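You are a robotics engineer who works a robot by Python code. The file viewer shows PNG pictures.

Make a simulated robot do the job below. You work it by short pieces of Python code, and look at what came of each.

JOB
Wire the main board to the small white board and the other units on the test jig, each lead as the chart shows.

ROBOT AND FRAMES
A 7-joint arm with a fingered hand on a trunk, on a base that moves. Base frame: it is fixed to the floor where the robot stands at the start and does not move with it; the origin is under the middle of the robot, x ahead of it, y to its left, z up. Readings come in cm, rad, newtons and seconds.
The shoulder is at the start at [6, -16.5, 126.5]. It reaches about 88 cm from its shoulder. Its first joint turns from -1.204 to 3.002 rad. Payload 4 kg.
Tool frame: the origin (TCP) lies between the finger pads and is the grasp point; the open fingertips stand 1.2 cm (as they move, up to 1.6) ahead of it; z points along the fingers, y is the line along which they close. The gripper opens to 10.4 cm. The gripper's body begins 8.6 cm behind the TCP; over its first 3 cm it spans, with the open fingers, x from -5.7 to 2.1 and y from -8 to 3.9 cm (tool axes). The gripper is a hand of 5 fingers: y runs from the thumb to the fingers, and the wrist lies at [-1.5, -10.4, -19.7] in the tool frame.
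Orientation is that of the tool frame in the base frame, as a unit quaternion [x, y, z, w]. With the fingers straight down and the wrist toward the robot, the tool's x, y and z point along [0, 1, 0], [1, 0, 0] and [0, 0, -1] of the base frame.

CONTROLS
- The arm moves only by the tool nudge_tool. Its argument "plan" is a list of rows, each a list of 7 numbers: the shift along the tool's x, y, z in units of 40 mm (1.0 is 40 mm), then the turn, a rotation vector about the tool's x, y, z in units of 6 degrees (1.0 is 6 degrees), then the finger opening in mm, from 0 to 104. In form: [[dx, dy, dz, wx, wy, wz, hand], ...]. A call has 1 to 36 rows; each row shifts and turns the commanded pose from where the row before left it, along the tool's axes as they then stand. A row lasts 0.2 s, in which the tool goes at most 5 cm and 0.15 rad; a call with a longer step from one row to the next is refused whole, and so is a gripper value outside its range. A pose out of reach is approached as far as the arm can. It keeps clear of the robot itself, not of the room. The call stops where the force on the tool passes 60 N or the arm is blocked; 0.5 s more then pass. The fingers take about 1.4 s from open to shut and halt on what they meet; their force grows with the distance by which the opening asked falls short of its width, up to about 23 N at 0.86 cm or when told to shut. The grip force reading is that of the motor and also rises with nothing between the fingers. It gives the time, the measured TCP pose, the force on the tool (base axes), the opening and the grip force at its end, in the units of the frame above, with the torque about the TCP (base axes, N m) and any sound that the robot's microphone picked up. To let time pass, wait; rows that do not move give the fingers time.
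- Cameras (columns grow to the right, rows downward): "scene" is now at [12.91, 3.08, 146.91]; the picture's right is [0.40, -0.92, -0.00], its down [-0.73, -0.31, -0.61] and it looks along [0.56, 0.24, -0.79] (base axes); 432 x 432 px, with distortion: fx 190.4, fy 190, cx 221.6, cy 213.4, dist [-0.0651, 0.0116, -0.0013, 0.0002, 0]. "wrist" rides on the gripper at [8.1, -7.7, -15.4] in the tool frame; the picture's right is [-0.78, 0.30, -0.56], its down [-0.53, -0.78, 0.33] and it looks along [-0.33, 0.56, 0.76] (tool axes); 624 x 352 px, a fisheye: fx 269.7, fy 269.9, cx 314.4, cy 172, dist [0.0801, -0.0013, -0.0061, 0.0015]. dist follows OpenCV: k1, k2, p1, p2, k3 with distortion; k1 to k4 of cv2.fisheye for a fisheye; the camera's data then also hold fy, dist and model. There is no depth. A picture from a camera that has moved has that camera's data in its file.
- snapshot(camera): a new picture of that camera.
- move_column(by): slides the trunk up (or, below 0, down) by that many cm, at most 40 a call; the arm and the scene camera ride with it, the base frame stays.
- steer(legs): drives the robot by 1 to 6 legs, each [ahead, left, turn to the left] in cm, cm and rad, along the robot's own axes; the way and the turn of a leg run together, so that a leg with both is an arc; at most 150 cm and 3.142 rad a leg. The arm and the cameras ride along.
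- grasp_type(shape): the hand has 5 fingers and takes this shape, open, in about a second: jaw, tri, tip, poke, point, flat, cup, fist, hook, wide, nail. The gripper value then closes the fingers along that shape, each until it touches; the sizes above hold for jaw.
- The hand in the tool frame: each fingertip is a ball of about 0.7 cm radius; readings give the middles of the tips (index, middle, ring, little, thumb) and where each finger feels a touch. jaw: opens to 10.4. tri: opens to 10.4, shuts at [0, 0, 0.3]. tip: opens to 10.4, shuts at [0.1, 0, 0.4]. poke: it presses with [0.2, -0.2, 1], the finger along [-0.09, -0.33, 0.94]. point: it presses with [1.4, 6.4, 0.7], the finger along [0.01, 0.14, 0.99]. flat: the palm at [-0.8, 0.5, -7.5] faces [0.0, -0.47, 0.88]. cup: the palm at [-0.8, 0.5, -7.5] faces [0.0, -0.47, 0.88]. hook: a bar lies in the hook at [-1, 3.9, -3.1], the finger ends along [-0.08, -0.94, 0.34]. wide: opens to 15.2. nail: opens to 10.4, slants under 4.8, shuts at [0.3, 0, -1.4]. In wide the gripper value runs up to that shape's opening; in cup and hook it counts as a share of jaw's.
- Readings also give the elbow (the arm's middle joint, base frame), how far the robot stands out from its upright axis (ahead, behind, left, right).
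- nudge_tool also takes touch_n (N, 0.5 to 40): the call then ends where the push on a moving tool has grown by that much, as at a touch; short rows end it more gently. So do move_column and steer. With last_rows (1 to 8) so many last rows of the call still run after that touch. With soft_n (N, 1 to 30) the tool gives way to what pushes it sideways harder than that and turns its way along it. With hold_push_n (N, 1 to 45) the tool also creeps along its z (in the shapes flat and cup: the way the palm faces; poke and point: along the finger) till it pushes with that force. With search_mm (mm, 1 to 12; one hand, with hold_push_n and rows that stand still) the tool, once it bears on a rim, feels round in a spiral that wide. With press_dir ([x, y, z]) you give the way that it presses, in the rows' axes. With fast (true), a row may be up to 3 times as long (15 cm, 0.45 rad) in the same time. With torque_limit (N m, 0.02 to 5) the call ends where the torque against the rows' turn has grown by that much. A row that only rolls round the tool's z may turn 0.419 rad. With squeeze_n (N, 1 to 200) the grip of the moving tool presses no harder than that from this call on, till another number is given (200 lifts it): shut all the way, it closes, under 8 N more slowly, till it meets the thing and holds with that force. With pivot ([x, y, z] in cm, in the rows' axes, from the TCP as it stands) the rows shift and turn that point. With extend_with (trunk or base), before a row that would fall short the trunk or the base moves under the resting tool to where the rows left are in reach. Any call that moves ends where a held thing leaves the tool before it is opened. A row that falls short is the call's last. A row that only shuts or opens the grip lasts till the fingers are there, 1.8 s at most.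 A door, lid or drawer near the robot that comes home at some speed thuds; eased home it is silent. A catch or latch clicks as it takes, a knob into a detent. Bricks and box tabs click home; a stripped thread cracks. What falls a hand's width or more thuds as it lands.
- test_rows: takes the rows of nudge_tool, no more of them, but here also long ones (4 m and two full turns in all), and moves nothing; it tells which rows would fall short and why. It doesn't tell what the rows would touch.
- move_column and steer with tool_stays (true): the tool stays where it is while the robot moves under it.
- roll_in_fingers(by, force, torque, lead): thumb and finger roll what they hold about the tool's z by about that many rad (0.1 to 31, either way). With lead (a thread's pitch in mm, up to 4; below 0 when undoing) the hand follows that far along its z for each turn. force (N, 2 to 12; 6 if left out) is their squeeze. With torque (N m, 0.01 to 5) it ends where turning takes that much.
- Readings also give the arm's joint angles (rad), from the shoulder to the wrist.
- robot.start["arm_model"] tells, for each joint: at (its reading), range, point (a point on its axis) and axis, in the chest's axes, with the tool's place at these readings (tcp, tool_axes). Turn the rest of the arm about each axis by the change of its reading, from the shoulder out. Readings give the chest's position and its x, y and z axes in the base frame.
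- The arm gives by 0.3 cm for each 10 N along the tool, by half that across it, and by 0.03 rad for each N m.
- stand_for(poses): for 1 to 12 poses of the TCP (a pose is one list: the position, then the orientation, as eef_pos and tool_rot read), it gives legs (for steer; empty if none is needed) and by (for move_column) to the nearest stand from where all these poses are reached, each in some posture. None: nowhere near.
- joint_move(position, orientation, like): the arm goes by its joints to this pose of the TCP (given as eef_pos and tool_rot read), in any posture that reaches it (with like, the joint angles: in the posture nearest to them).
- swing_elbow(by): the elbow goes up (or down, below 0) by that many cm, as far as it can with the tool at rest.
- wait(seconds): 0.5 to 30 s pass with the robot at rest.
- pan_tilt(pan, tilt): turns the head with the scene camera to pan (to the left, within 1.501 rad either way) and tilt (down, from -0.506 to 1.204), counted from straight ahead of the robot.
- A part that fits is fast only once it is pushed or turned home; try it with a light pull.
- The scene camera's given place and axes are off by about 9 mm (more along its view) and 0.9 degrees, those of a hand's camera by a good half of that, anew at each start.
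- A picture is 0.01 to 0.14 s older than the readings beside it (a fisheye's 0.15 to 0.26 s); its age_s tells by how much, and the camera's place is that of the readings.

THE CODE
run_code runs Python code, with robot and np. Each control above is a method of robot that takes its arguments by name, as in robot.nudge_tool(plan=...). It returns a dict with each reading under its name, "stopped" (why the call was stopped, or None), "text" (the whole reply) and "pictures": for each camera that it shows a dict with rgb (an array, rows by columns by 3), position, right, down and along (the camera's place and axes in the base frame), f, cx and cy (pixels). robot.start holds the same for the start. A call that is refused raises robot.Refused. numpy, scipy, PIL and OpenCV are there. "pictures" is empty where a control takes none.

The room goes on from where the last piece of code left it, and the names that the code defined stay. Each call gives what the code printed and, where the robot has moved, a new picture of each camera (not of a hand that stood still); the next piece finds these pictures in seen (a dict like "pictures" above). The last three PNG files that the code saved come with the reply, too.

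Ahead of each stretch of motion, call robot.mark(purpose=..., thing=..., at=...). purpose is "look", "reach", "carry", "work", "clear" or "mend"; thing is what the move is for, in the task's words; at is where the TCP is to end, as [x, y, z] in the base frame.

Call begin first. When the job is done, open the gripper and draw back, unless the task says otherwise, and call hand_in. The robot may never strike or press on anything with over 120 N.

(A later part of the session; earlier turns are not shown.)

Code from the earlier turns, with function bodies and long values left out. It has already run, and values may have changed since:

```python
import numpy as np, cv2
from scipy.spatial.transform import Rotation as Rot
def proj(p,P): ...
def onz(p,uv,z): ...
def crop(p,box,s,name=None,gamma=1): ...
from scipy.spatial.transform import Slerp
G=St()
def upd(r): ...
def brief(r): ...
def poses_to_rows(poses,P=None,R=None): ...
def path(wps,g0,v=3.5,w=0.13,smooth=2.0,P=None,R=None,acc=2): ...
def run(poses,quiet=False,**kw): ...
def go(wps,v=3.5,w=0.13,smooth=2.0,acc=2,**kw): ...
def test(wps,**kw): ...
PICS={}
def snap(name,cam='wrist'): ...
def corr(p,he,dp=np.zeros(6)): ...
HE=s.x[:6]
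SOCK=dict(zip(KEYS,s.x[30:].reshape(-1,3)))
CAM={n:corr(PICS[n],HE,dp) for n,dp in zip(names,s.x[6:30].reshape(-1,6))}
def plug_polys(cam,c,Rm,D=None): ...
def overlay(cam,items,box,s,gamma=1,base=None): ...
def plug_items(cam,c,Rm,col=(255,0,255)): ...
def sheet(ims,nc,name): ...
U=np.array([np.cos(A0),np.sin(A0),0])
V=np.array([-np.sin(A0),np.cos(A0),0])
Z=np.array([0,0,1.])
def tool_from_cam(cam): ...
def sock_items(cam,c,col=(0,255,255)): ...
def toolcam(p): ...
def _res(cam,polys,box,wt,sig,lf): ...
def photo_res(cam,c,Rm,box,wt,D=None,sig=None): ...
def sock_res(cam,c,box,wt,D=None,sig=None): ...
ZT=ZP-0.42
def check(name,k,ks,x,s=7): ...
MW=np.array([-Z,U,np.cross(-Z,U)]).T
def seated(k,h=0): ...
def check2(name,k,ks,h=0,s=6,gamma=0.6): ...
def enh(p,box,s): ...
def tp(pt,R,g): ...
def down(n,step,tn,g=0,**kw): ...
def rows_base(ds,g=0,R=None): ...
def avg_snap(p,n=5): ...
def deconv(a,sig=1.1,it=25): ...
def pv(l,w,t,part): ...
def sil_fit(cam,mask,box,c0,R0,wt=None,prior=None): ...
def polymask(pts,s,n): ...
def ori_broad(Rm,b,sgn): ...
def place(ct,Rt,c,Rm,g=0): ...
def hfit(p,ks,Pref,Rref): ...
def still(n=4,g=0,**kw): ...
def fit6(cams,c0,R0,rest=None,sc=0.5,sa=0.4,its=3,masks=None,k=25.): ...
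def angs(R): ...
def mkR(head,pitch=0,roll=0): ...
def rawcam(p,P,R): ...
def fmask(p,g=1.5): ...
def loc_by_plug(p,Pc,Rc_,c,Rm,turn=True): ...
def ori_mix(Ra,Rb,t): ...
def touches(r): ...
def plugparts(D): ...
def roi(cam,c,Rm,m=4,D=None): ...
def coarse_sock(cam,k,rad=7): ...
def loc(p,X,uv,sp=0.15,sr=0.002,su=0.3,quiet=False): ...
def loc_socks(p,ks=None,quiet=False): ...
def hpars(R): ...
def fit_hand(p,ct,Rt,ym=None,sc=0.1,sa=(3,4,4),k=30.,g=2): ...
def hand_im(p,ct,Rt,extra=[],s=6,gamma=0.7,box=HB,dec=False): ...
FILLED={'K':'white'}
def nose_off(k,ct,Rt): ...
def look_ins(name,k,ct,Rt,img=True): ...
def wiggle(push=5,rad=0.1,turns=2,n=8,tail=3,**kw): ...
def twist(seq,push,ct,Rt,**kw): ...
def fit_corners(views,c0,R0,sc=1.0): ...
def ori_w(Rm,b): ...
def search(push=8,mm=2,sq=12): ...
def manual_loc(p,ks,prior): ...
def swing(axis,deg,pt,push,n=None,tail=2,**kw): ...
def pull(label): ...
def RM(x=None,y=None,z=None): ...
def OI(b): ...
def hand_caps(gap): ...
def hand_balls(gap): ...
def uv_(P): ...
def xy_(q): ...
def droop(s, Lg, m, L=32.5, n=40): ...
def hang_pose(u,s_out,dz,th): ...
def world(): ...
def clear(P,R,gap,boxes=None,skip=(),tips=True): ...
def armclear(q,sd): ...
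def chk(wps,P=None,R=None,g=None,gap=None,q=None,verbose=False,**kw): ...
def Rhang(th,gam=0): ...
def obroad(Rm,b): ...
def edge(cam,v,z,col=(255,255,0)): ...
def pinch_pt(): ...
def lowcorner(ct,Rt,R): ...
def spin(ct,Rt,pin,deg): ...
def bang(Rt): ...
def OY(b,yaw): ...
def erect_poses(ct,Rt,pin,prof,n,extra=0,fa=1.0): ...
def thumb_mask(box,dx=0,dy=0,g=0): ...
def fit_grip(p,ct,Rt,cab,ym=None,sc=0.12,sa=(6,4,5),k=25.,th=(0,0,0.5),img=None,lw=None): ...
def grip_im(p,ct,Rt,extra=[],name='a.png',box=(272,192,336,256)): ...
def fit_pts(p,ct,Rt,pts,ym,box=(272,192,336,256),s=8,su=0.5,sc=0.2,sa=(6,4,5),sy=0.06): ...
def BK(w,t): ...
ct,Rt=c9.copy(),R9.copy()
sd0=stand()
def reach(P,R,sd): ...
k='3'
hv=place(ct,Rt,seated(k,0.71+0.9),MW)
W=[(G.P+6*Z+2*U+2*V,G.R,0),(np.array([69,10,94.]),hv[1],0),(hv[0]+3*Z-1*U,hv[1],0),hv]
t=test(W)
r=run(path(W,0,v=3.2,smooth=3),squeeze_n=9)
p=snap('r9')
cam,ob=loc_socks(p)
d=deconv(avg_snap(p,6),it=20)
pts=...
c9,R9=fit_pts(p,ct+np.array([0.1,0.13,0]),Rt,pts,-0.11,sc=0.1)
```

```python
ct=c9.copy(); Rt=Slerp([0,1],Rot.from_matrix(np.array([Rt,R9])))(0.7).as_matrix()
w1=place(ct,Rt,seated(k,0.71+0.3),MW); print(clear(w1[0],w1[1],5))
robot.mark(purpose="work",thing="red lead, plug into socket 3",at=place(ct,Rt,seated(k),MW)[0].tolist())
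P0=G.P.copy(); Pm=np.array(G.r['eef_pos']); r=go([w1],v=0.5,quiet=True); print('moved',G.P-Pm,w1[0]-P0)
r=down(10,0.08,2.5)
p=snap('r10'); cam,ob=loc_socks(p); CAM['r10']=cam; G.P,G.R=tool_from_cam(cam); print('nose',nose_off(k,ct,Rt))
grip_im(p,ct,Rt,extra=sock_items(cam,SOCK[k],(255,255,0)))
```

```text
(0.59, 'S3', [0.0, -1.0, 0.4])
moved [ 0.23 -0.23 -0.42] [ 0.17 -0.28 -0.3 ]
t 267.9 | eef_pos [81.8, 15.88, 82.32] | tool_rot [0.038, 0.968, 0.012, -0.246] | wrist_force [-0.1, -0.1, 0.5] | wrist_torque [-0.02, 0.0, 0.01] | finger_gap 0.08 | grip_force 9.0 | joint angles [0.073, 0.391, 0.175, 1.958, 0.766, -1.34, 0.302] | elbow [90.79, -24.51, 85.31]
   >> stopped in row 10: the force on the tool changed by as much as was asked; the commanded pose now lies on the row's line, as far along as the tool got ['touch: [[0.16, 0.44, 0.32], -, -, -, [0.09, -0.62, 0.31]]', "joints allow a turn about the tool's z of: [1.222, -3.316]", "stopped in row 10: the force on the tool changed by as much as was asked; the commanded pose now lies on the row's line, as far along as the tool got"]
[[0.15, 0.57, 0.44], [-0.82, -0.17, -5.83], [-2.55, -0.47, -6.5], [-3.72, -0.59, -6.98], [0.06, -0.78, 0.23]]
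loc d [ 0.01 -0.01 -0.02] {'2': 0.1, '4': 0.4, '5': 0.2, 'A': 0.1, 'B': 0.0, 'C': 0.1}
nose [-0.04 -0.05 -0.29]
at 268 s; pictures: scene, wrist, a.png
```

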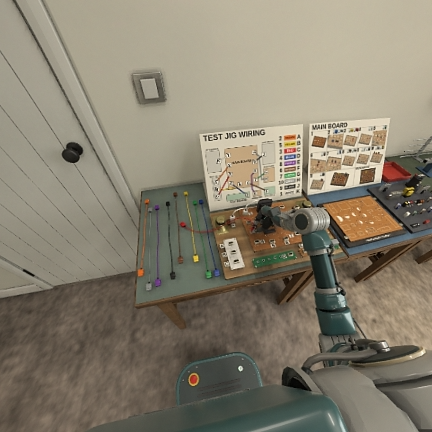

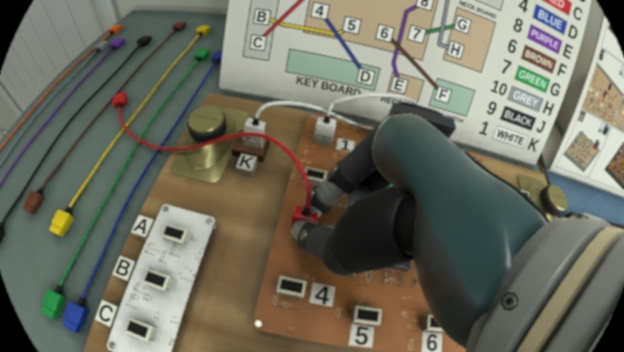

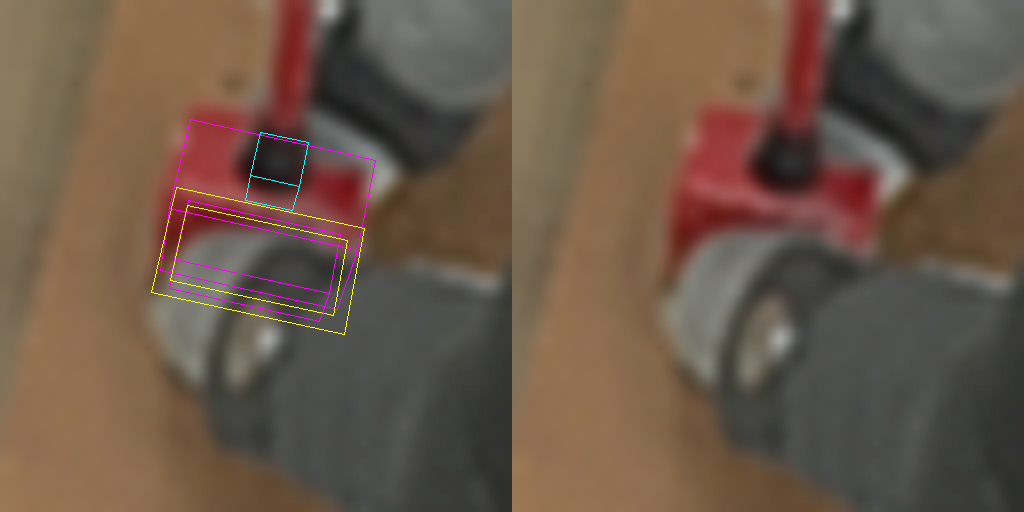

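```python
def push(n=9,f=12,sq=15):
    dn=G.R.inv().apply([0,0,-1.]).tolist()
    r=upd(robot.nudge_tool(plan=[[0,0,0,0,0,0,0]]*n,hold_push_n=f,press_dir=dn,squeeze_n=sq)); brief(r); print(r['fingertips']); return r
r=push(8,12,15)
p=snap('r11'); cam,ob=loc_socks(p); CAM['r11']=cam; G.P,G.R=tool_from_cam(cam); print('nose',nose_off(k,ct,Rt))
grip_im(p,ct,Rt,extra=[((255,255,0),uv) for l,uv in plug_polys(cam,seated(k),MW) if l==2])
```

```text
t 269.6 | eef_pos [81.95, 15.92, 82.24] | tool_rot [0.037, 0.968, 0.016, -0.247] | wrist_force [-1.0, 1.0, 12.5] | wrist_torque [-0.05, 0.05, 0.04] | finger_gap 0.02 | grip_force 15.3 | joint angles [0.068, 0.389, 0.176, 1.946, 0.771, -1.323, 0.29] | elbow [90.66, -24.96, 85.29]
   >> None ['mean force: [-0.22, 0.33, 9.64]', 'touch: [[0.22, 0.42, 0.3], -, -, -, [0.24, -0.54, 0.2]]', "joints allow a turn about the tool's z of: [1.222, -3.316]"]
[[0.14, 0.39, 0.32], [-0.82, -0.17, -5.83], [-2.55, -0.47, -6.5], [-3.72, -0.59, -6.98], [0.25, -0.54, 0.23]]
loc d [0.02 0.01 0.02] {'4': 0.4, '5': 0.2, 'A': 0.1, 'B': 0.0, 'C': 0.1}
nose [ 0.04  0.03 -0.56]
at 270 s; pictures: scene, wrist, a.png
```

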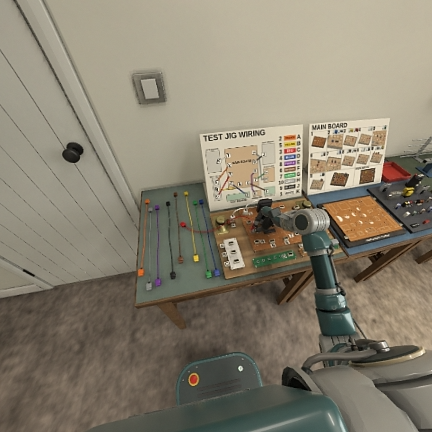

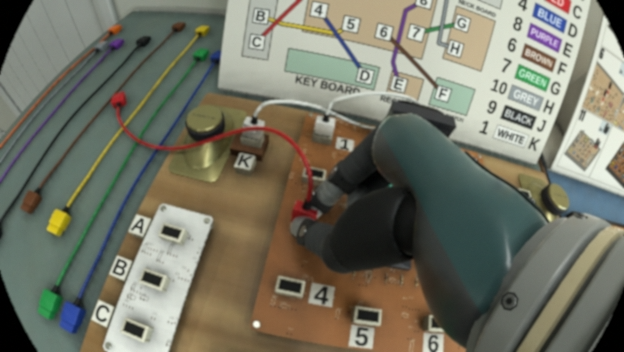

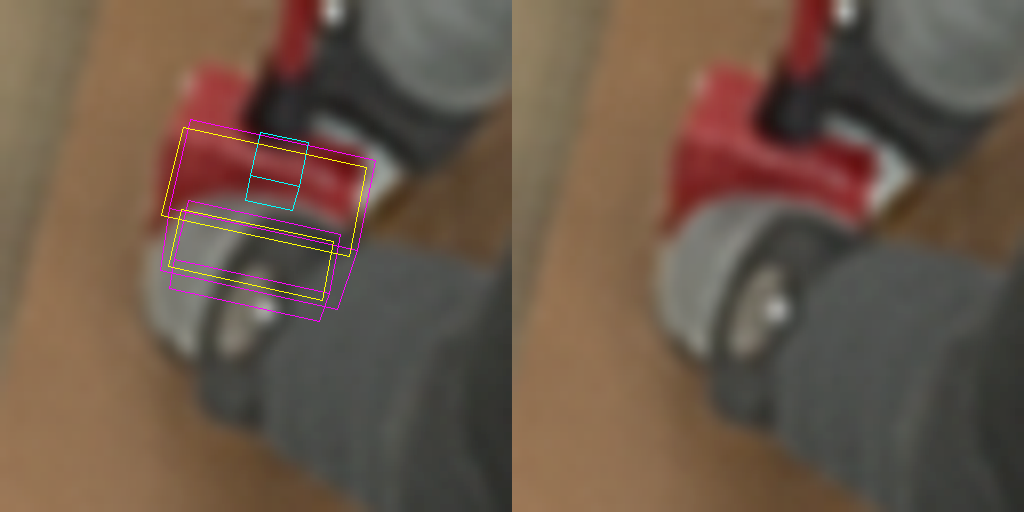

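```python
for n,q in PICS.items():
    if q.get('tips') is not None and q['gap']<1.0 and q['rgb'].shape[0]==352: print(n,q['gap'],q['tips'][0],q['tips'][4],np.round(q['P'],1))
s=snap('s1','scene'); sheet([crop(PICS[n],(272,186,344,258),6,gamma=0.7) for n in ['r7','r8','r9','r10','r11']]+[crop(s,(240,204,276,240),12,gamma=0.8)],3,'a.png')
```

```text
B4 0.93 [0.17, 1.07, 0.37] [0.13, -1.51, 0.23] [49.1 12.6 79.2]
B6 0.81 [0.11, 1.21, 0.39] [0.07, -1.48, 0.43] [75.4 20.6 87.9]
B7 0.97 [0.12, 1.13, 0.46] [0.03, -1.48, 0.27] [75.1 21.9 83.4]
B8 0.98 [0.12, 1.13, 0.46] [0.21, -1.38, 0.29] [75.1 21.9 82.7]
B9 0.6 [0.19, 0.63, 0.21] [-0.38, -0.6, 0.06] [75.  21.4 81.8]
B14 0.02 [0.15, 0.26, 0.26] [-0.28, -0.32, 0.32] [75.1 22.5 83.9]
B15 0.02 [0.4, 0.03, 0.26] [-0.22, -0.04, 0.26] [75.  22.6 84.1]
B16 0.02 [0.17, -0.01, 0.31] [-0.41, 0.05, 0.22] [75.1 22.6 84. ]
B21 0.0 [0.19, 0.83, 0.53] [-0.29, -1.05, 0.27] [74.  23.1 82.7]
B22 0.0 [0.2, 0.64, 0.49] [-0.52, -0.93, 0.2] [75.1 22.7 83.4]
B23 0.0 [0.33, 0.76, 0.5] [-0.07, -1.18, 0.31] [75.1 22.7 83.4]
B24 0.05 [0.16, 0.82, 0.44] [-0.07, -1.18, 0.31] [75.2 22.7 83.2]
B25 0.06 [0.16, 0.82, 0.44] [-0.25, -1.14, 0.28] [75.1 22.7 83.1]
B26 0.05 [0.16, 0.82, 0.44] [-0.29, -1.12, 0.27] [75.  22.7 83.2]
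B27 0.0 [0.16, 0.82, 0.44] [-0.23, -1.11, 0.28] [75.1 22.8 83. ]
B28 0.0 [0.47, 0.79, 0.57] [-0.16, -0.98, 0.23] [75.4 22.6 82.3]
C3 0.72 [0.09, 1.04, 0.47] [-0.09, -1.57, 0.34] [52.1 25.8 82.2]
C4 0.63 [0.09, 1.04, 0.47] [-0.02, -1.49, 0.42] [81.1 24.2 84.5]
C5 0.63 [0.09, 1.04, 0.47] [-0.02, -1.49, 0.42] [81.  24.2 83.4]
C6 0.64 [0.1, 1.11, 0.48] [-0.1, -1.52, 0.32] [81.1 24.2 82.9]
C7 0.46 [0.1, 1.11, 0.48] [-0.16, -1.56, 0.41] [81.  24.2 82.7]
C8 0.39 [0.13, 1.02, 0.5] [-0.28, -1.46, 0.41] [80.8 24.3 82.7]
C9 0.47 [0.1, 1.05, 0.4] [-0.06, -1.38, 0.28] [81.2 24.3 82.6]
C10 0.57 [0.22, 0.6, 0.3] [0.06, -0.65, 0.17] [81.4 24.  82.1]
C19 0.12 [0.13, 0.69, 0.39] [0.03, -0.76, 0.33] [81.  24.3 83.1]
C22 0.01 [0.13, 0.77, 0.53] [0.02, -0.61, 0.39] [79.  26.8 82.1]
C23 0.01 [0.08, 0.5, 0.4] [0.02, -0.61, 0.39] [79.2 27.2 83.9]
C24 0.01 [0.13, 0.54, 0.35] [0.02, -0.61, 0.39] [80.3 27.3 84.3]
C28 0.84 [0.02, 0.9, 0.35] [-0.1, -1.15, 0.13] [81.  24.9 83.8]
C29 0.83 [0.02, 0.9, 0.35] [-0.04, -1.0, 0.21] [80.6 25.1 82.5]
C30 0.84 [0.02, 0.9, 0.35] [-0.09, -1.12, 0.18] [80.6 25.2 82.2]
C31 0.75 [0.02, 0.9, 0.35] [0.14, -0.97, 0.22] [80.7 25.  81.8]
C32 0.68 [0.11, 0.75, 0.35] [-0.06, -0.87, 0.2] [80.7 24.8 81.5]
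r5 0.49 [0.18, 0.68, 0.44] [-0.02, -1.32, 0.38] [58.4 -5.  75.6]
r6 0.5 [0.12, 0.75, 0.46] [-0.01, -1.22, 0.27] [55.3  0.5 79.6]
r7 0.24 [0.07, 0.78, 0.55] [0.07, -1.37, 0.32] [56.9  0.6 79.5]
r8 0.27 [0.21, 0.4, 0.37] [-0.12, -0.96, 0.21] [57.1  0.5 79.4]
r9 0.1 [0.22, 0.42, 0.36] [0.06, -0.78, 0.23] [81.6 16.1 83.4]
r10 0.08 [0.15, 0.57, 0.44] [0.06, -0.78, 0.23] [81.8 15.9 82.3]
r11 0.02 [0.14, 0.39, 0.32] [0.25, -0.54, 0.23] [82.  15.9 82.2]
at 270 s; pictures: a.png
```

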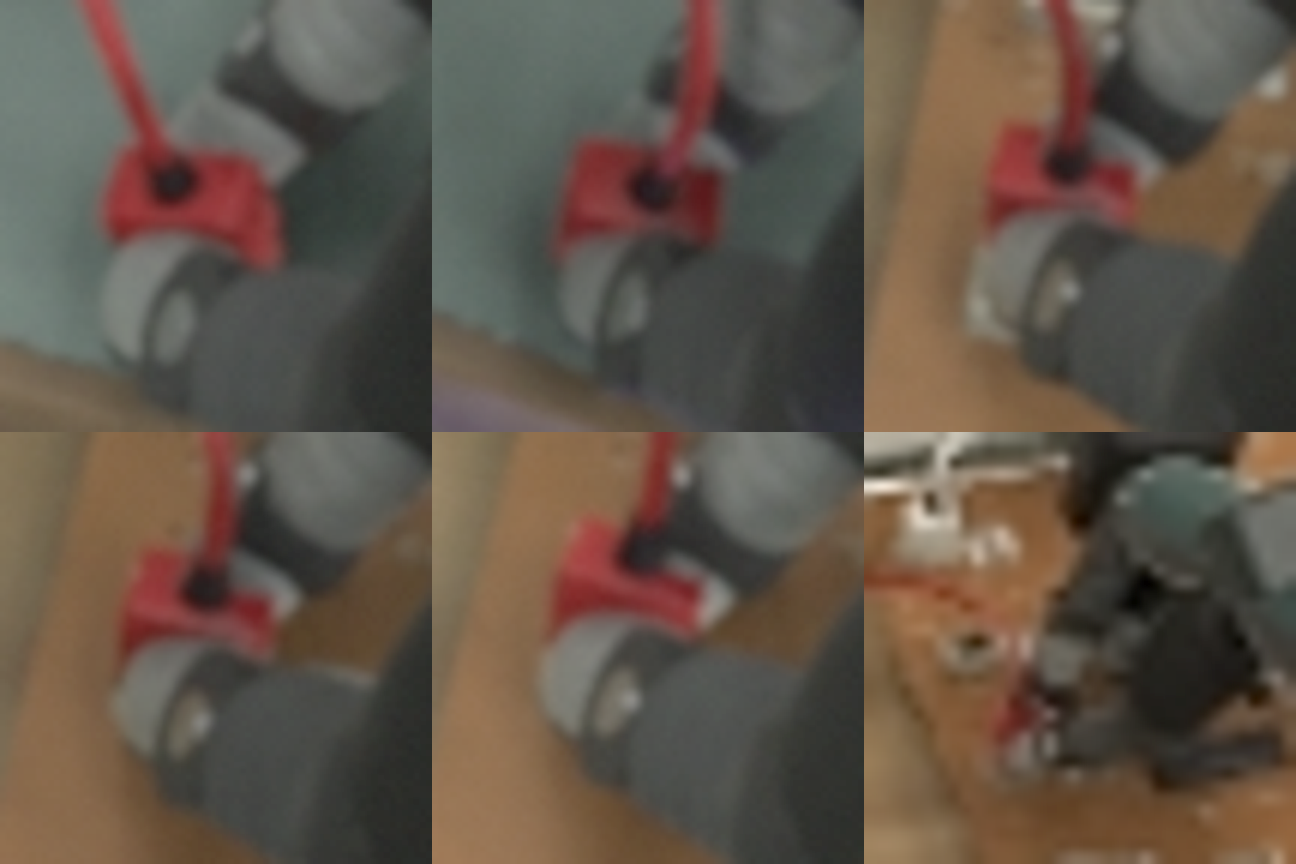

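```python
def push_move(d,n,f,tail=4,sq=None):
    dn=G.R.inv().apply([0,0,-1.]).tolist(); kw={} if sq is None else dict(squeeze_n=sq)
    r=upd(robot.nudge_tool(plan=rows_base([np.array(d)/n]*n+[0*Z]*tail),hold_push_n=f,press_dir=dn,**kw)); brief(r); print(r['fingertips']); return r
def look(name,k,h=0):
    p=snap(name); cam,ob=loc_socks(p); CAM[name]=cam; G.P,G.R=tool_from_cam(cam); print('nose',nose_off(k,ct,Rt),'pinch over socket',uv_(G.P+G.R.apply(pinch_pt())-SOCK[k]))
    d=deconv(avg_snap(p,3),it=10); box=(272,188,336,252)
    ex=[((255,255,0),plug_polys(cam,seated(k),MW)[[l for l,u in plug_polys(cam,seated(k),MW)].index(2,2) if [l for l,u in plug_polys(cam,seated(k),MW)].count(2)>1 else 0][1]),((0,255,255),proj(cam,seated(k,0.71)+np.array([BK(w_,t_) for w_,t_ in [(-1,-1),(1,-1),(1,1),(-1,1)]])@MW.T))]
    ex[0]=((255,255,0),proj(cam,seated(k)+np.array([BK(w_,t_) for w_,t_ in [(-1,-1),(1,-1),(1,1),(-1,1)]])@MW.T))
    sheet([overlay(cam,ex,box,8,0.7,base=d),crop(d,box,8,gamma=0.7)],2,'a.png'); return p
r=push_move(-0.28*V,4,10)
p=look('r12',k)
```

```text
t 271.6 | eef_pos [81.81, 15.77, 82.07] | tool_rot [0.038, 0.968, 0.016, -0.247] | wrist_force [0.4, 3.8, 9.5] | wrist_torque [0.04, 0.02, -0.04] | finger_gap 0.07 | grip_force 15.2 | joint angles [0.059, 0.389, 0.18, 1.957, 0.77, -1.321, 0.291] | elbow [90.57, -25.36, 85.03]
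   >> None ['mean force: [-0.45, 3.16, 9.82]', 'touch: [[0.38, 0.52, 0.46], -, -, -, [0.15, -0.37, 0.13]]', "joints allow a turn about the tool's z of: [1.222, -3.316]"]
[[0.28, 0.51, 0.53], [-0.82, -0.17, -5.83], [-2.55, -0.47, -6.5], [-3.72, -0.59, -6.98], [0.24, -0.55, 0.15]]
loc d [0.18 0.01 0.01] {'4': 0.3, '5': 0.2, 'A': 0.2, 'B': 0.1, 'C': 0.1}
nose [ 0.06 -0.14 -0.56] pinch over socket [ 0.03 -0.08  0.72]
at 272 s; pictures: scene, wrist, a.png
```

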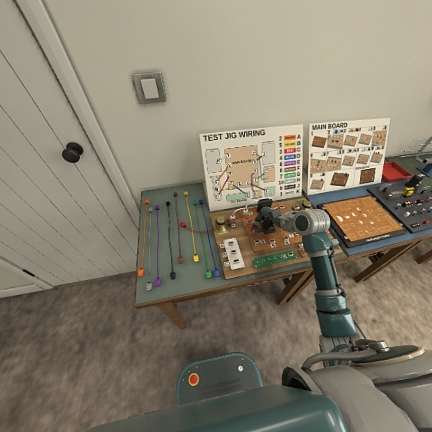

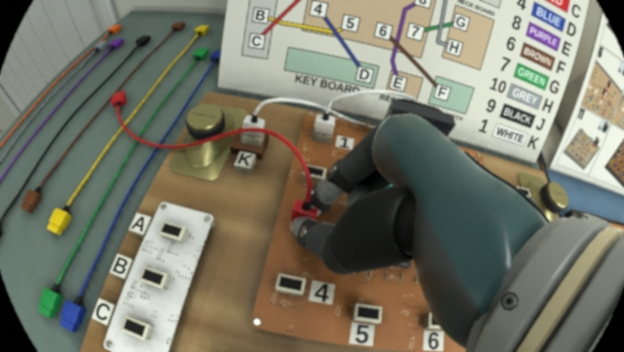

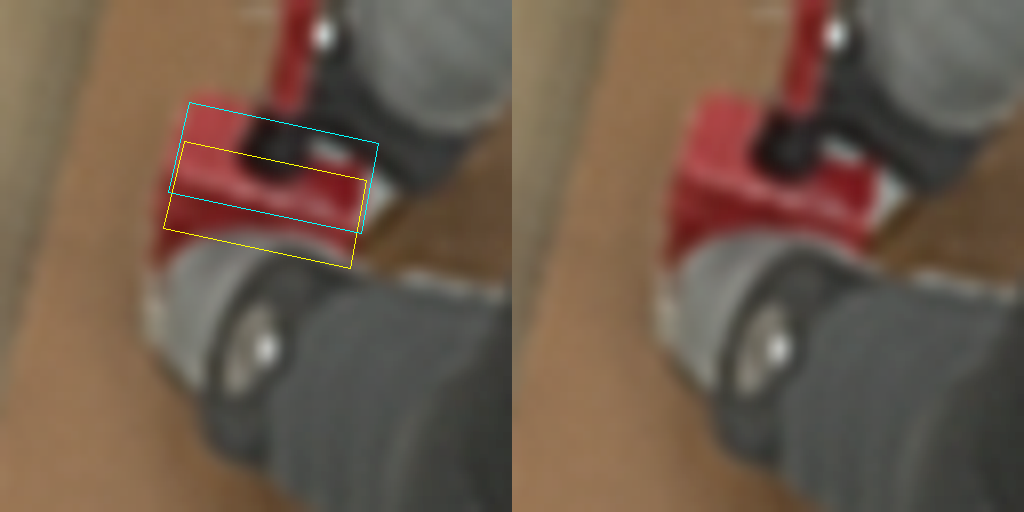

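```python
def tilt_push(rv,d,n,f,k,tail=4,depth=0.1,sq=None):
    c=SOCK[k]-depth*Z; P,R=G.P,G.R; poses=[]
    for i in range(1,n+1):
        Q=Rot.from_rotvec(np.radians(rv[0]*U+rv[1]*V+rv[2]*Z)*i/n); poses.append((c+Q.apply(P-c)+np.array(d)*i/n,Q*R,0))
    poses+=[poses[-1]]*tail; kw={} if sq is None else dict(squeeze_n=sq)
    r=upd(robot.nudge_tool(plan=poses_to_rows(poses),hold_push_n=f,press_dir=poses[-1][1].inv().apply([0,0,-1.]).tolist(),**kw)); brief(r); print(r['fingertips']); return r
r=tilt_push((8,0,0),0.15*V,4,11,k)
p=look('r13',k)
```

```text
t 273.4 | eef_pos [81.96, 15.61, 82.09] | tool_rot [0.019, 0.964, 0.082, -0.253] | wrist_force [-0.5, 0.9, 10.3] | wrist_torque [0.01, 0.04, -0.07] | finger_gap 0.13 | grip_force 15.0 | joint angles [-0.023, 0.356, 0.22, 1.986, 0.801, -1.169, 0.192] | elbow [89.88, -27.57, 84.69]
   >> None ['mean force: [-0.32, 1.83, 11.02]', 'touch: [[0.31, 0.34, 0.37], -, -, -, [0.19, -0.45, 0.24]]', "joints allow a turn about the tool's z of: [1.396, -3.316]"]
[[0.3, 0.44, 0.39], [-0.82, -0.17, -5.83], [-2.55, -0.47, -6.5], [-3.72, -0.59, -6.98], [0.15, -0.68, 0.16]]
loc d [ 0.07 -0.04  0.03] {'4': 0.5, '5': 0.3, 'A': 0.1, 'B': 0.1, 'C': 0.0}
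nose [ 0.05 -0.04 -0.51] pinch over socket [ 0.07 -0.27  0.79]
at 273 s; pictures: scene, wrist, a.png
```

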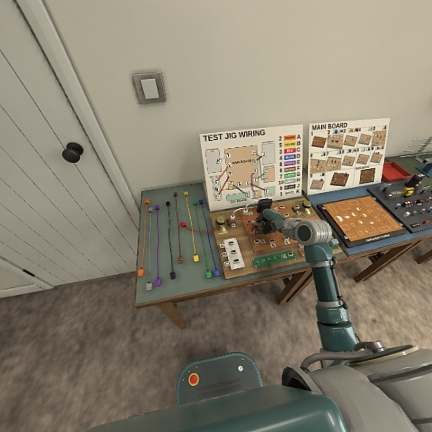

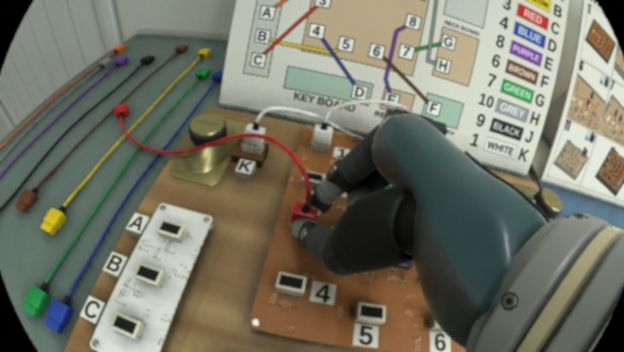

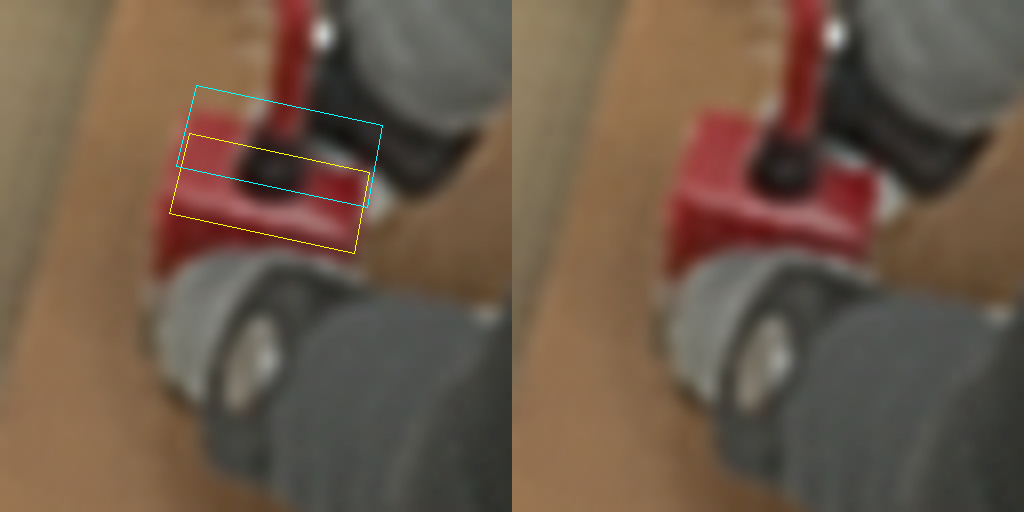

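```python
r=tilt_push((-2,0,0),0.17*V,3,4,k,tail=1,sq=13)
print(uv_(G.P+G.R.apply(pinch_pt())-SOCK[k]))
r=search(10,2.5,13)
p=look('r14',k)
```

```text
t 274.7 | eef_pos [81.9, 15.73, 82.26] | tool_rot [0.022, 0.966, 0.062, -0.249] | wrist_force [-1.8, -0.2, 6.7] | wrist_torque [-0.04, 0.06, -0.03] | finger_gap 0.0 | grip_force 13.1 | joint angles [0.007, 0.372, 0.204, 1.979, 0.791, -1.222, 0.225] | elbow [90.25, -26.79, 85.15]
   >> None ['touch: [[0.29, 0.14, 0.26], -, -, -, [-0.22, -0.76, 0.3]]', "joints allow a turn about the tool's z of: [1.396, -3.316]"]
[[0.33, 0.22, 0.34], [-0.82, -0.17, -5.83], [-2.55, -0.47, -6.5], [-3.72, -0.59, -6.98], [-0.4, -0.92, 0.21]]
[ 0.2  -0.43  0.82]
t 291.5 | eef_pos [81.9, 16.04, 81.63] | tool_rot [0.01, 0.965, 0.066, -0.254] | wrist_force [3.0, 0.7, 5.7] | wrist_torque [-0.01, 0.01, -0.03] | finger_gap 0.09 | grip_force 13.3 | joint angles [0.002, 0.384, 0.195, 1.953, 0.826, -1.182, 0.19] | elbow [90.58, -26.92, 85.09]
   >> None ['mean force: [-0.35, 0.76, 5.81]', 'touch: [[0.29, 0.23, 0.32], -, -, -, [0.15, -0.68, 0.28]]', "joints allow a turn about the tool's z of: [1.396, -3.316]", 'the tool went since the first touch: [0.06, 0.27, -0.62]']
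[[0.28, 0.42, 0.4], [-0.82, -0.17, -5.83], [-2.55, -0.47, -6.5], [-3.72, -0.59, -6.98], [0.06, -0.85, 0.22]]
loc d [-0.07  0.05  0.1 ] {'4': 0.4, '5': 0.2, 'A': 0.2, 'B': 0.0, 'C': 0.1}
nose [ 0.05  0.3  -0.93] pinch over socket [0.1  0.01 0.31]
at 292 s; pictures: scene, wrist, a.png
```

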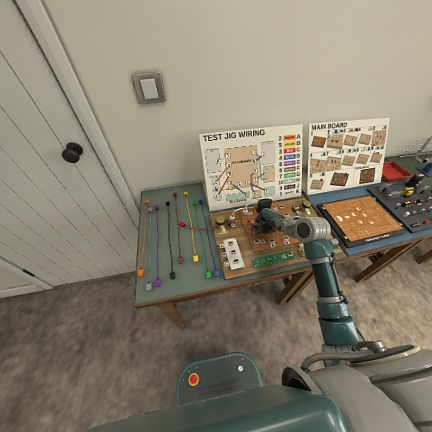

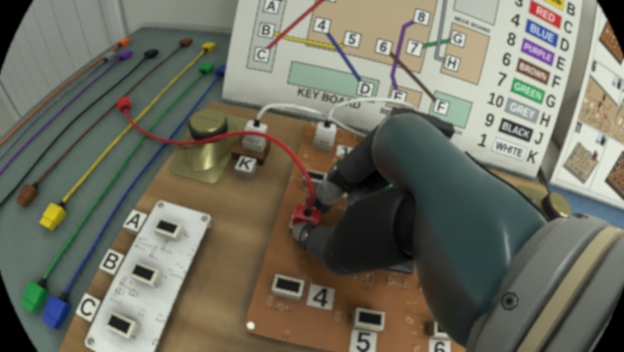

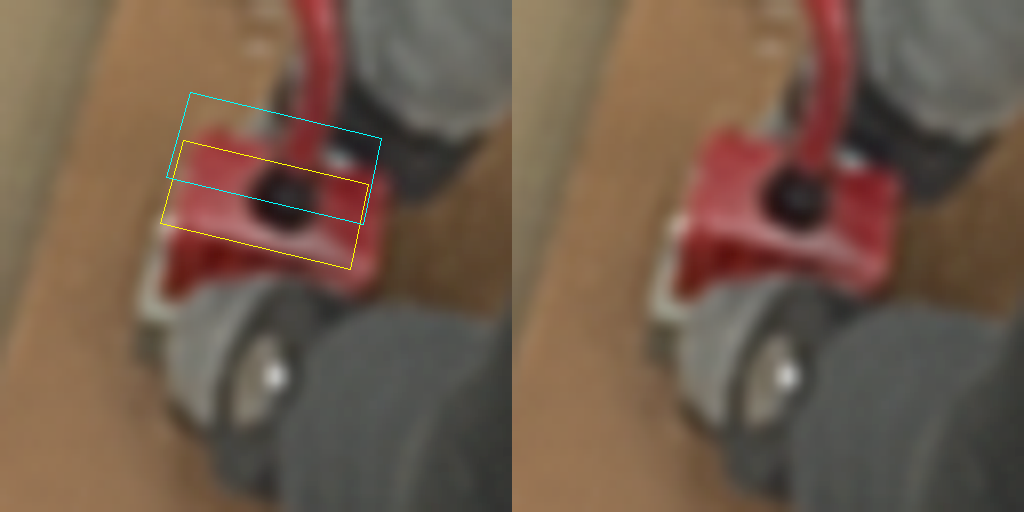

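```python
r=tilt_push((0,-4,0),0*V,2,13,k,tail=7,depth=0.5,sq=16)
p=look('r15',k)
```

```text
t 293.5 | eef_pos [81.85, 16.06, 81.62] | tool_rot [0.007, 0.972, 0.071, -0.222] | wrist_force [1.7, 0.5, 13.2] | wrist_torque [-0.04, 0.06, -0.02] | finger_gap 0.0 | grip_force 15.6 | joint angles [0.003, 0.387, 0.168, 1.974, 0.757, -1.183, 0.199] | elbow [90.56, -26.92, 85.01]
   >> None ['mean force: [2.78, 0.26, 12.39]', 'touch: [[0.16, 0.26, 0.44], -, -, -, [-0.03, -0.75, 0.33]]', "joints allow a turn about the tool's z of: [1.571, -3.316]", 'heard: snap']
[[0.12, 0.42, 0.43], [-0.82, -0.17, -5.83], [-2.55, -0.47, -6.5], [-3.72, -0.59, -6.98], [0.0, -0.92, 0.27]]
loc d [0.02 0.06 0.08] {'4': 0.5, '5': 0.3, 'A': 0.2, 'B': 0.1, 'C': 0.0}
nose [ 0.06  0.32 -1.11] pinch over socket [ 0.11 -0.    0.05]
at 294 s; pictures: scene, wrist, a.png
```

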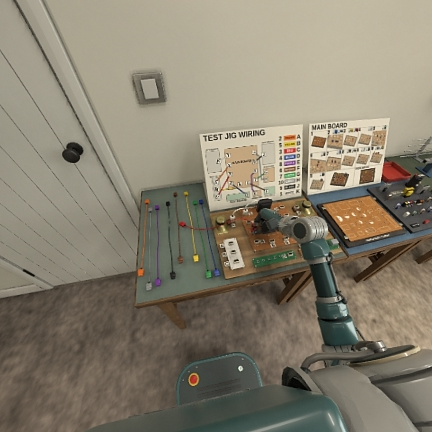

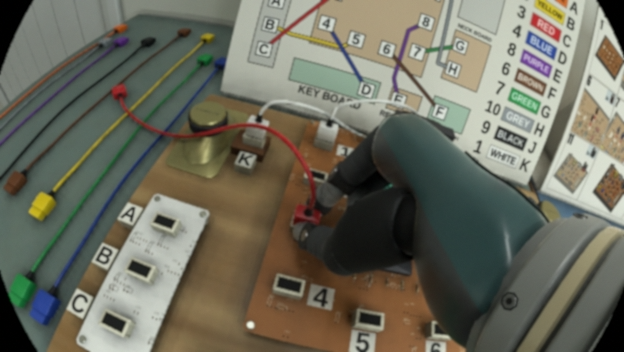

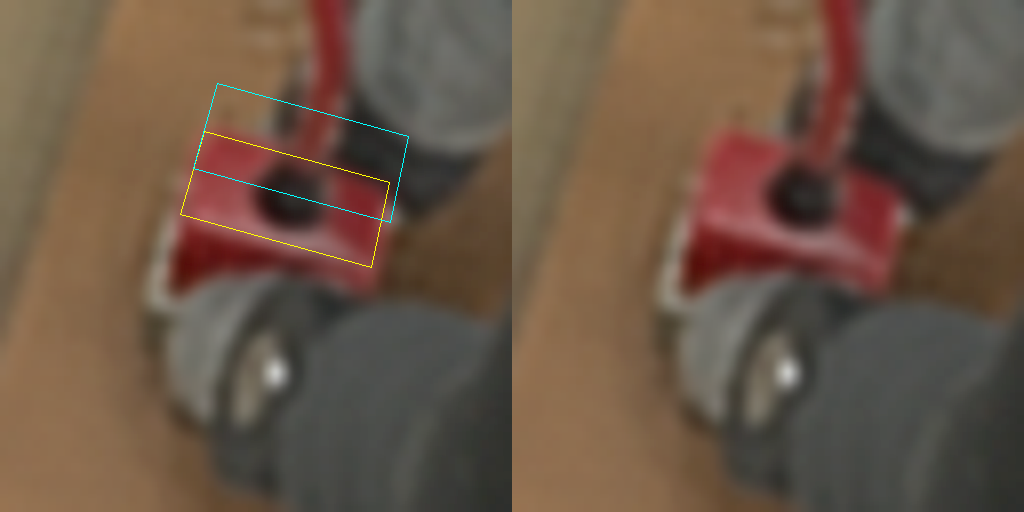

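```python
FILLED.add('3')
def pull(label):
    robot.mark(purpose="work",thing=label+", light pull",at=(G.P+0.2*Z).tolist())
    f0=max(G.r['wrist_force'][2],0); n=int(np.ceil((f0*0.04+0.35)/0.12))
    r=upd(robot.nudge_tool(plan=rows_base([0.12*Z]*n+[0*Z]),touch_n=f0+4)); brief(r); return r
r=pull('red lead, plug in socket 3')
p=snap('r16'); cam,ob=loc_socks(p); CAM['r16']=cam
print(onz(cam,[(121,93)],78.9))
s=snap('s2','scene')
sheet([crop(PICS['r9'],(84,80,124,120),10,gamma=0.8),crop(p,(101,73,141,113),10,gamma=0.8),crop(s,(170,213,200,243),13,gamma=0.8),crop(p,(284,195,324,235),10,gamma=0.7)],2,'a.png')
```

```text
Traceback (most recent call last):
  File "code132", line 1, in <module>
    FILLED.add('3')
    ^^^^^^^^^^
AttributeError: 'dict' object has no attribute 'add'
at 294 s; pictures: none, as the robot has not moved
```

```python
print(FILLED); FILLED=set(FILLED)|{'K','1','3'}
def pull(label):
    robot.mark(purpose="work",thing=label+", light pull",at=(G.P+0.2*Z).tolist())
    f0=max(G.r['wrist_force'][2],0); n=int(np.ceil((f0*0.04+0.35)/0.12))
    r=upd(robot.nudge_tool(plan=rows_base([0.12*Z]*n+[0*Z]),touch_n=f0+4)); brief(r); return r
r=pull('red lead, plug in socket 3')
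p=snap('r16'); cam,ob=loc_socks(p); CAM['r16']=cam
print(onz(cam,[(121,93)],78.9))
s=snap('s2','scene')
sheet([crop(PICS['r9'],(84,80,124,120),10,gamma=0.8),crop(p,(101,73,141,113),10,gamma=0.8),crop(s,(170,213,200,243),13,gamma=0.8),crop(p,(284,195,324,235),10,gamma=0.7)],2,'a.png')
```

```text
{'K': 'white', '1': 'white'}
t 295.5 | eef_pos [81.69, 16.02, 81.63] | tool_rot [0.008, 0.973, 0.065, -0.219] | wrist_force [1.7, 1.2, -1.5] | wrist_torque [0.03, -0.03, -0.01] | finger_gap 0.0 | grip_force 16.4 | joint angles [0.009, 0.393, 0.162, 1.984, 0.747, -1.203, 0.215] | elbow [91.11, -26.54, 85.13]
   >> None ['touch: [[0.06, 0.28, 0.37], -, -, -, [-0.13, -0.68, 0.29]]', "joints allow a turn about the tool's z of: [1.396, -3.316]"]
loc d [ 0.07 -0.03 -0.04] {'4': 0.4, '5': 0.2, 'A': 0.1, 'B': 0.1, 'C': 0.1}
[[57.39 24.88 78.9 ]]
at 296 s; pictures: scene, wrist, a.png
```

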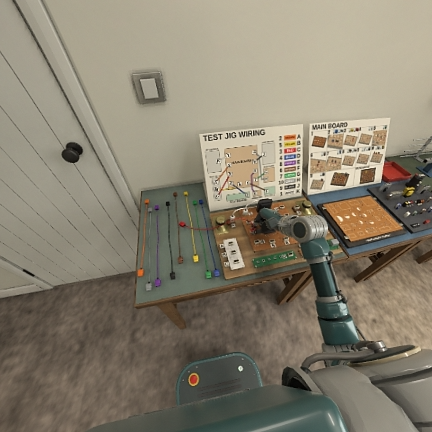

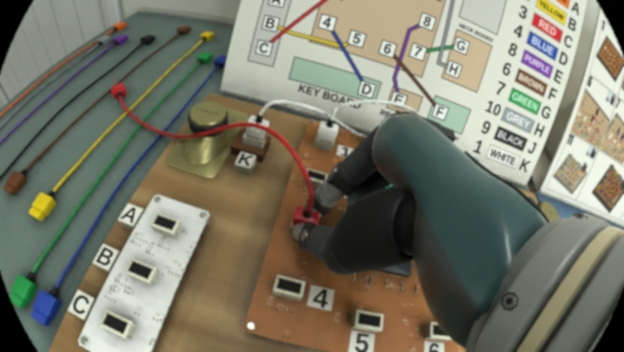

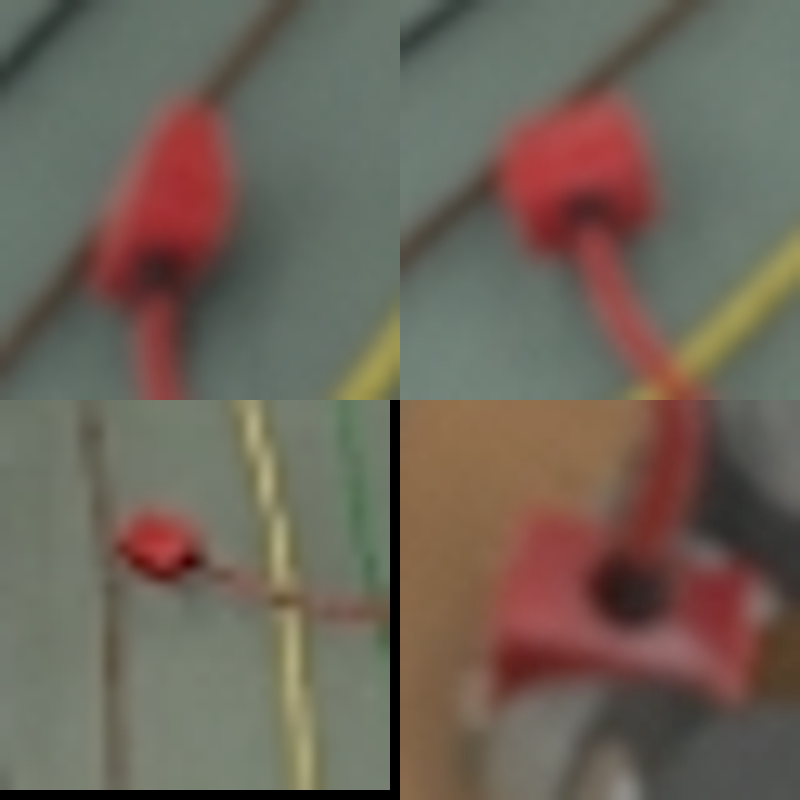

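```python
out=[]
for roll in (-80,-45,0,45):
    for pit in (5,):
        R0=mkR(150,pit,roll); c0=onz(cam,[(119,91)],78.9)[0]
        c_,R_,e=fit6([cam],c0,R0,rest=ZT,sc=0.5,sa=0.4); print(roll,c_,angs(R_),R_[:,2],round(e,2)); out.append(overlay(cam,plug_items(cam,c_,R_),(101,73,141,113),10,0.8))
sheet(out,2,'a.png')
```

```text
-80 [57.58 25.29 79.25] [-169.3   21.   -42.3] [ 0.38 -0.66 -0.65] 7.46
-45 [56.46 25.34 78.57] [139.2   2.1  -1.6] [-0.05  0.    1.  ] 4.96
0 [56.49 25.31 78.6 ] [144.1   1.4   4.8] [0.03 0.08 1.  ] 4.97
45 [56.47 25.32 78.58] [139.9   2.3   1.5] [-0.01  0.05  1.  ] 4.71
at 296 s; pictures: a.png
```

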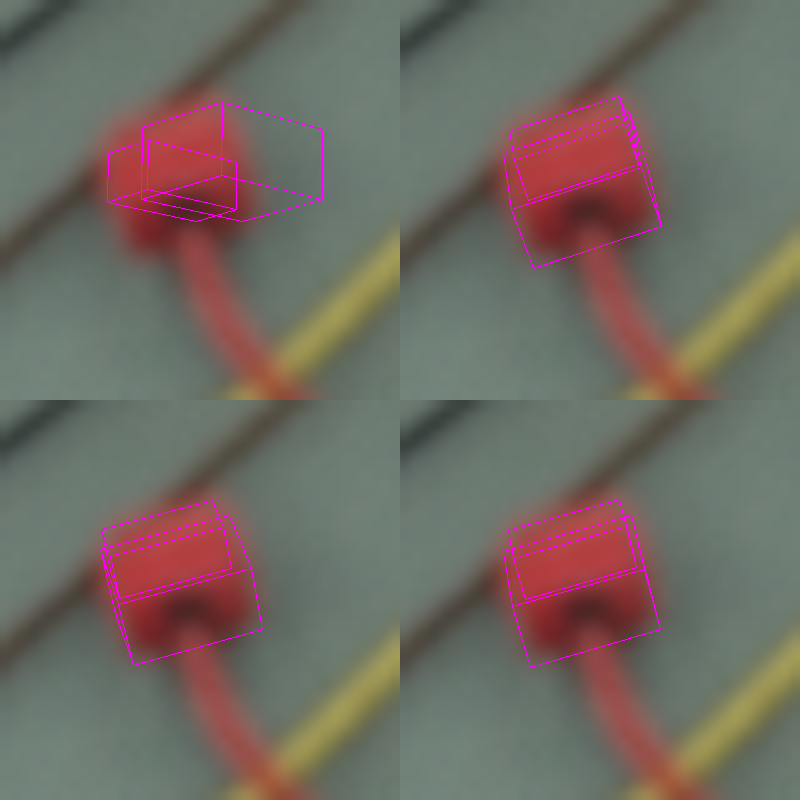

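```python
c2=np.array([56.47,25.32,78.55]); hd=140
Rg=OY(35,hd-180); lg=np.array([np.cos(np.radians(hd)),np.sin(np.radians(hd)),0]); yg=Rg.apply([0,1.,0])
def release(label,rise=3.0):
    robot.mark(purpose="clear",thing=label,at=(G.P+rise*Z).tolist())
    return [(G.P,G.R,15)]
hv=tp(c2+3.2*Z-1.0*lg-0.6*yg,Rg,44)
W=[(G.P+1.5*Z+0.5*U,G.R,16),(G.P+7*Z+1.5*U-1*V,G.R,30),(np.array([70,19,94.]),Slerp([0,1],Rot.concatenate([G.R,Rg]))(0.6),44),(hv[0]+3*Z+1*U,Rg,44),hv]
chk(W,g=15,smooth=2); t=test(W); print(t)
ps=release('red lead, plug in socket 3'); r=run(ps,quiet=True)
robot.mark(purpose="reach",thing="red lead, free plug",at=tp(c2+0.4*Z,Rg,0)[0].tolist())
r=go(W)
p=snap('r17'); cam=corr(p,HE); CAM['r17']=cam
overlay(cam,plug_items(cam,c2,mkR(hd)),(230,150,390,290),6,0.7).save('a.png')
```

```text
rows 14 clear [-0.14, 1.04, 3.66, 5.42, 7.43, 8.5, 9, 9, 8.03, 6.99, 5.76, 4.9, 3.57, 2.76] min (-0.14, 'S3', [0.0, -1.6, 0.4]) arm (7.3, 'plate') ik 0.0 margin 0.27 q [ 0.26 -0.13 -0.39  1.76 -0.35 -1.25  1.24]
every row is in reach
fingertips at the last pose, as now bent (base frame): [[57.0, 24.6, 82.1], [60.2, 21.4, 86.5], [61.4, 20.1, 86.1], [62.3, 19.3, 85.9], [56.4, 23.4, 82.0]]
t 300.2 | eef_pos [57.17, 24.01, 82.26] | tool_rot [0.303, 0.904, 0.099, -0.286] | wrist_force [0.4, -0.1, 0.2] | wrist_torque [-0.01, 0.0, -0.02] | finger_gap 4.4 | grip_force 0.0 | joint angles [0.459, 0.202, -0.745, 1.777, -0.141, -1.351, 1.656] | elbow [82.66, -12.92, 87.04]
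   >> None ["joints allow a turn about the tool's z of: [1.396, -6.283]"]
   err [ 0.06 -0.1   0.19] [ 0.39 -0.02  0.14]
at 300 s; pictures: scene, wrist, a.png
```

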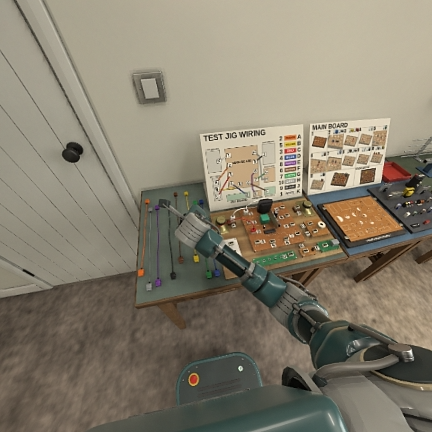

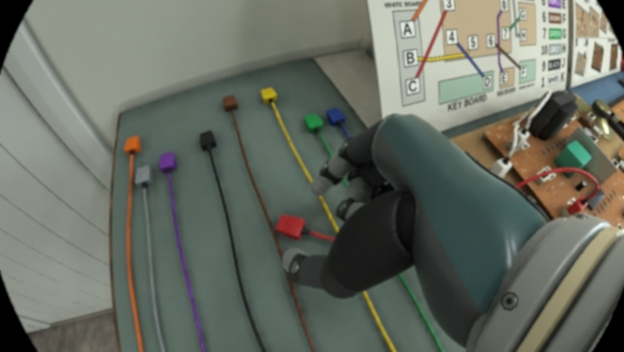

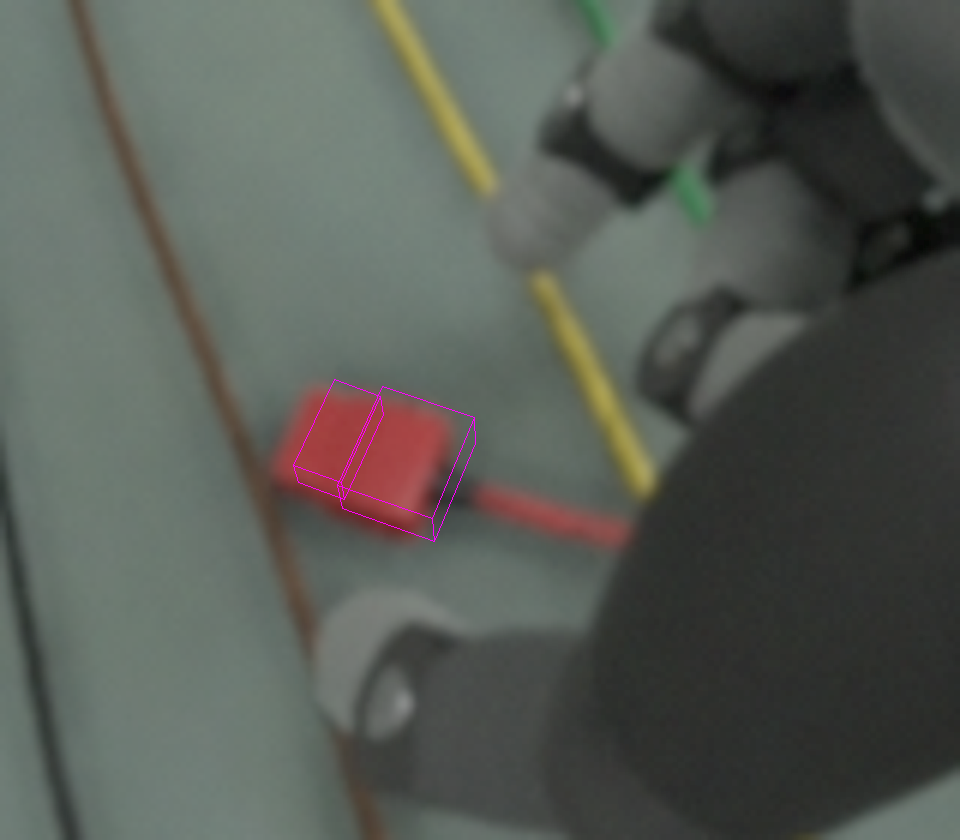

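```python
c3,R3,e=fit6([cam],c2,mkR(hd),rest=ZT,sc=0.3,sa=0.1); print(c3,angs(R3),e)
hd=angs(R3)[0]; lg=np.array([np.cos(np.radians(hd)),np.sin(np.radians(hd)),0]); yg=np.cross(lg,Z); print(yg)
Rf=Rot.from_rotvec(np.radians(-6)*-lg*1.0)*OY(35,hd-180)
if Rf.apply([0,1.,0])[2]>0: Rf=Rot.from_rotvec(np.radians(-6)*lg)*OY(35,hd-180)
IDX=np.array([0.02,3.02,0.42]); E=np.array([c3[0],c3[1],ZT])-0.8*yg
ip=lambda x,z,g=44:(E+x*yg+z*Z-Rf.apply(IDX),Rf,g)
G.P,G.R=tool_from_cam(cam)
print(clear(*ip(2.6,0.85)),clear(*ip(2.6,0.85),tips=False),Rf.apply([0,1.,0]))
robot.mark(purpose="work",thing="red lead, free plug: tip it on its side",at=ip(0.8,1.7)[0].tolist())
r=go([ip(2.75,2.2),ip(2.7,0.95)],v=1.5,touch_n=2.5); print(r['fingertips'])
p=snap('r18'); cam=corr(p,HE); tc=toolcam(p)
c4,R4,e=fit6([cam],c3,R3,sc=0.1,sa=0.03); Pc,Rc=tool_from_cam(cam); d=Pc+Rc.apply(IDX)-c4; print('index from plug centre: along',d@lg,'across',d@yg,'up',d[2],c4)
overlay(cam,plug_items(cam,c4,R4)+[((255,255,0),proj(tc,IDX))],(260,160,370,260),8,0.7).save('a.png')
```

```text
[56.18 25.35 78.54] [140.4   0.9   0.1] 3.5762266809193317
[ 0.64  0.77 -0.  ]
(0.14, 'slab', [0.0, 3.0, 0.4]) (1.36, 'slab', [0.2, 3.9, -1.2]) [ 0.6  0.8 -0.1]
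t 302.1 | eef_pos [55.99, 24.35, 79.55] | tool_rot [0.315, 0.897, 0.046, -0.305] | wrist_force [0.5, -0.1, 0.2] | wrist_torque [0.0, -0.01, -0.03] | finger_gap 4.4 | grip_force 0.1 | joint angles [0.492, 0.208, -0.768, 1.686, -0.023, -1.306, 1.71] | elbow [83.07, -11.99, 87.55]
   >> None ["joints allow a turn about the tool's z of: [1.92, -6.283]"]
   err [ 0.17  0.06 -0.15] [-0.14  0.33  0.19]
[[0.08, 2.86, 0.39], [-0.77, -0.3, -4.71], [-2.49, -0.74, -5.51], [-3.58, -0.73, -6.23], [0.0, -2.98, 0.29]]
index from plug centre: along -0.04872466896316748 across 1.7955612725227812 up 0.42026984066264106 [56.19 25.5  78.56]
at 302 s; pictures: scene, wrist, a.png
```

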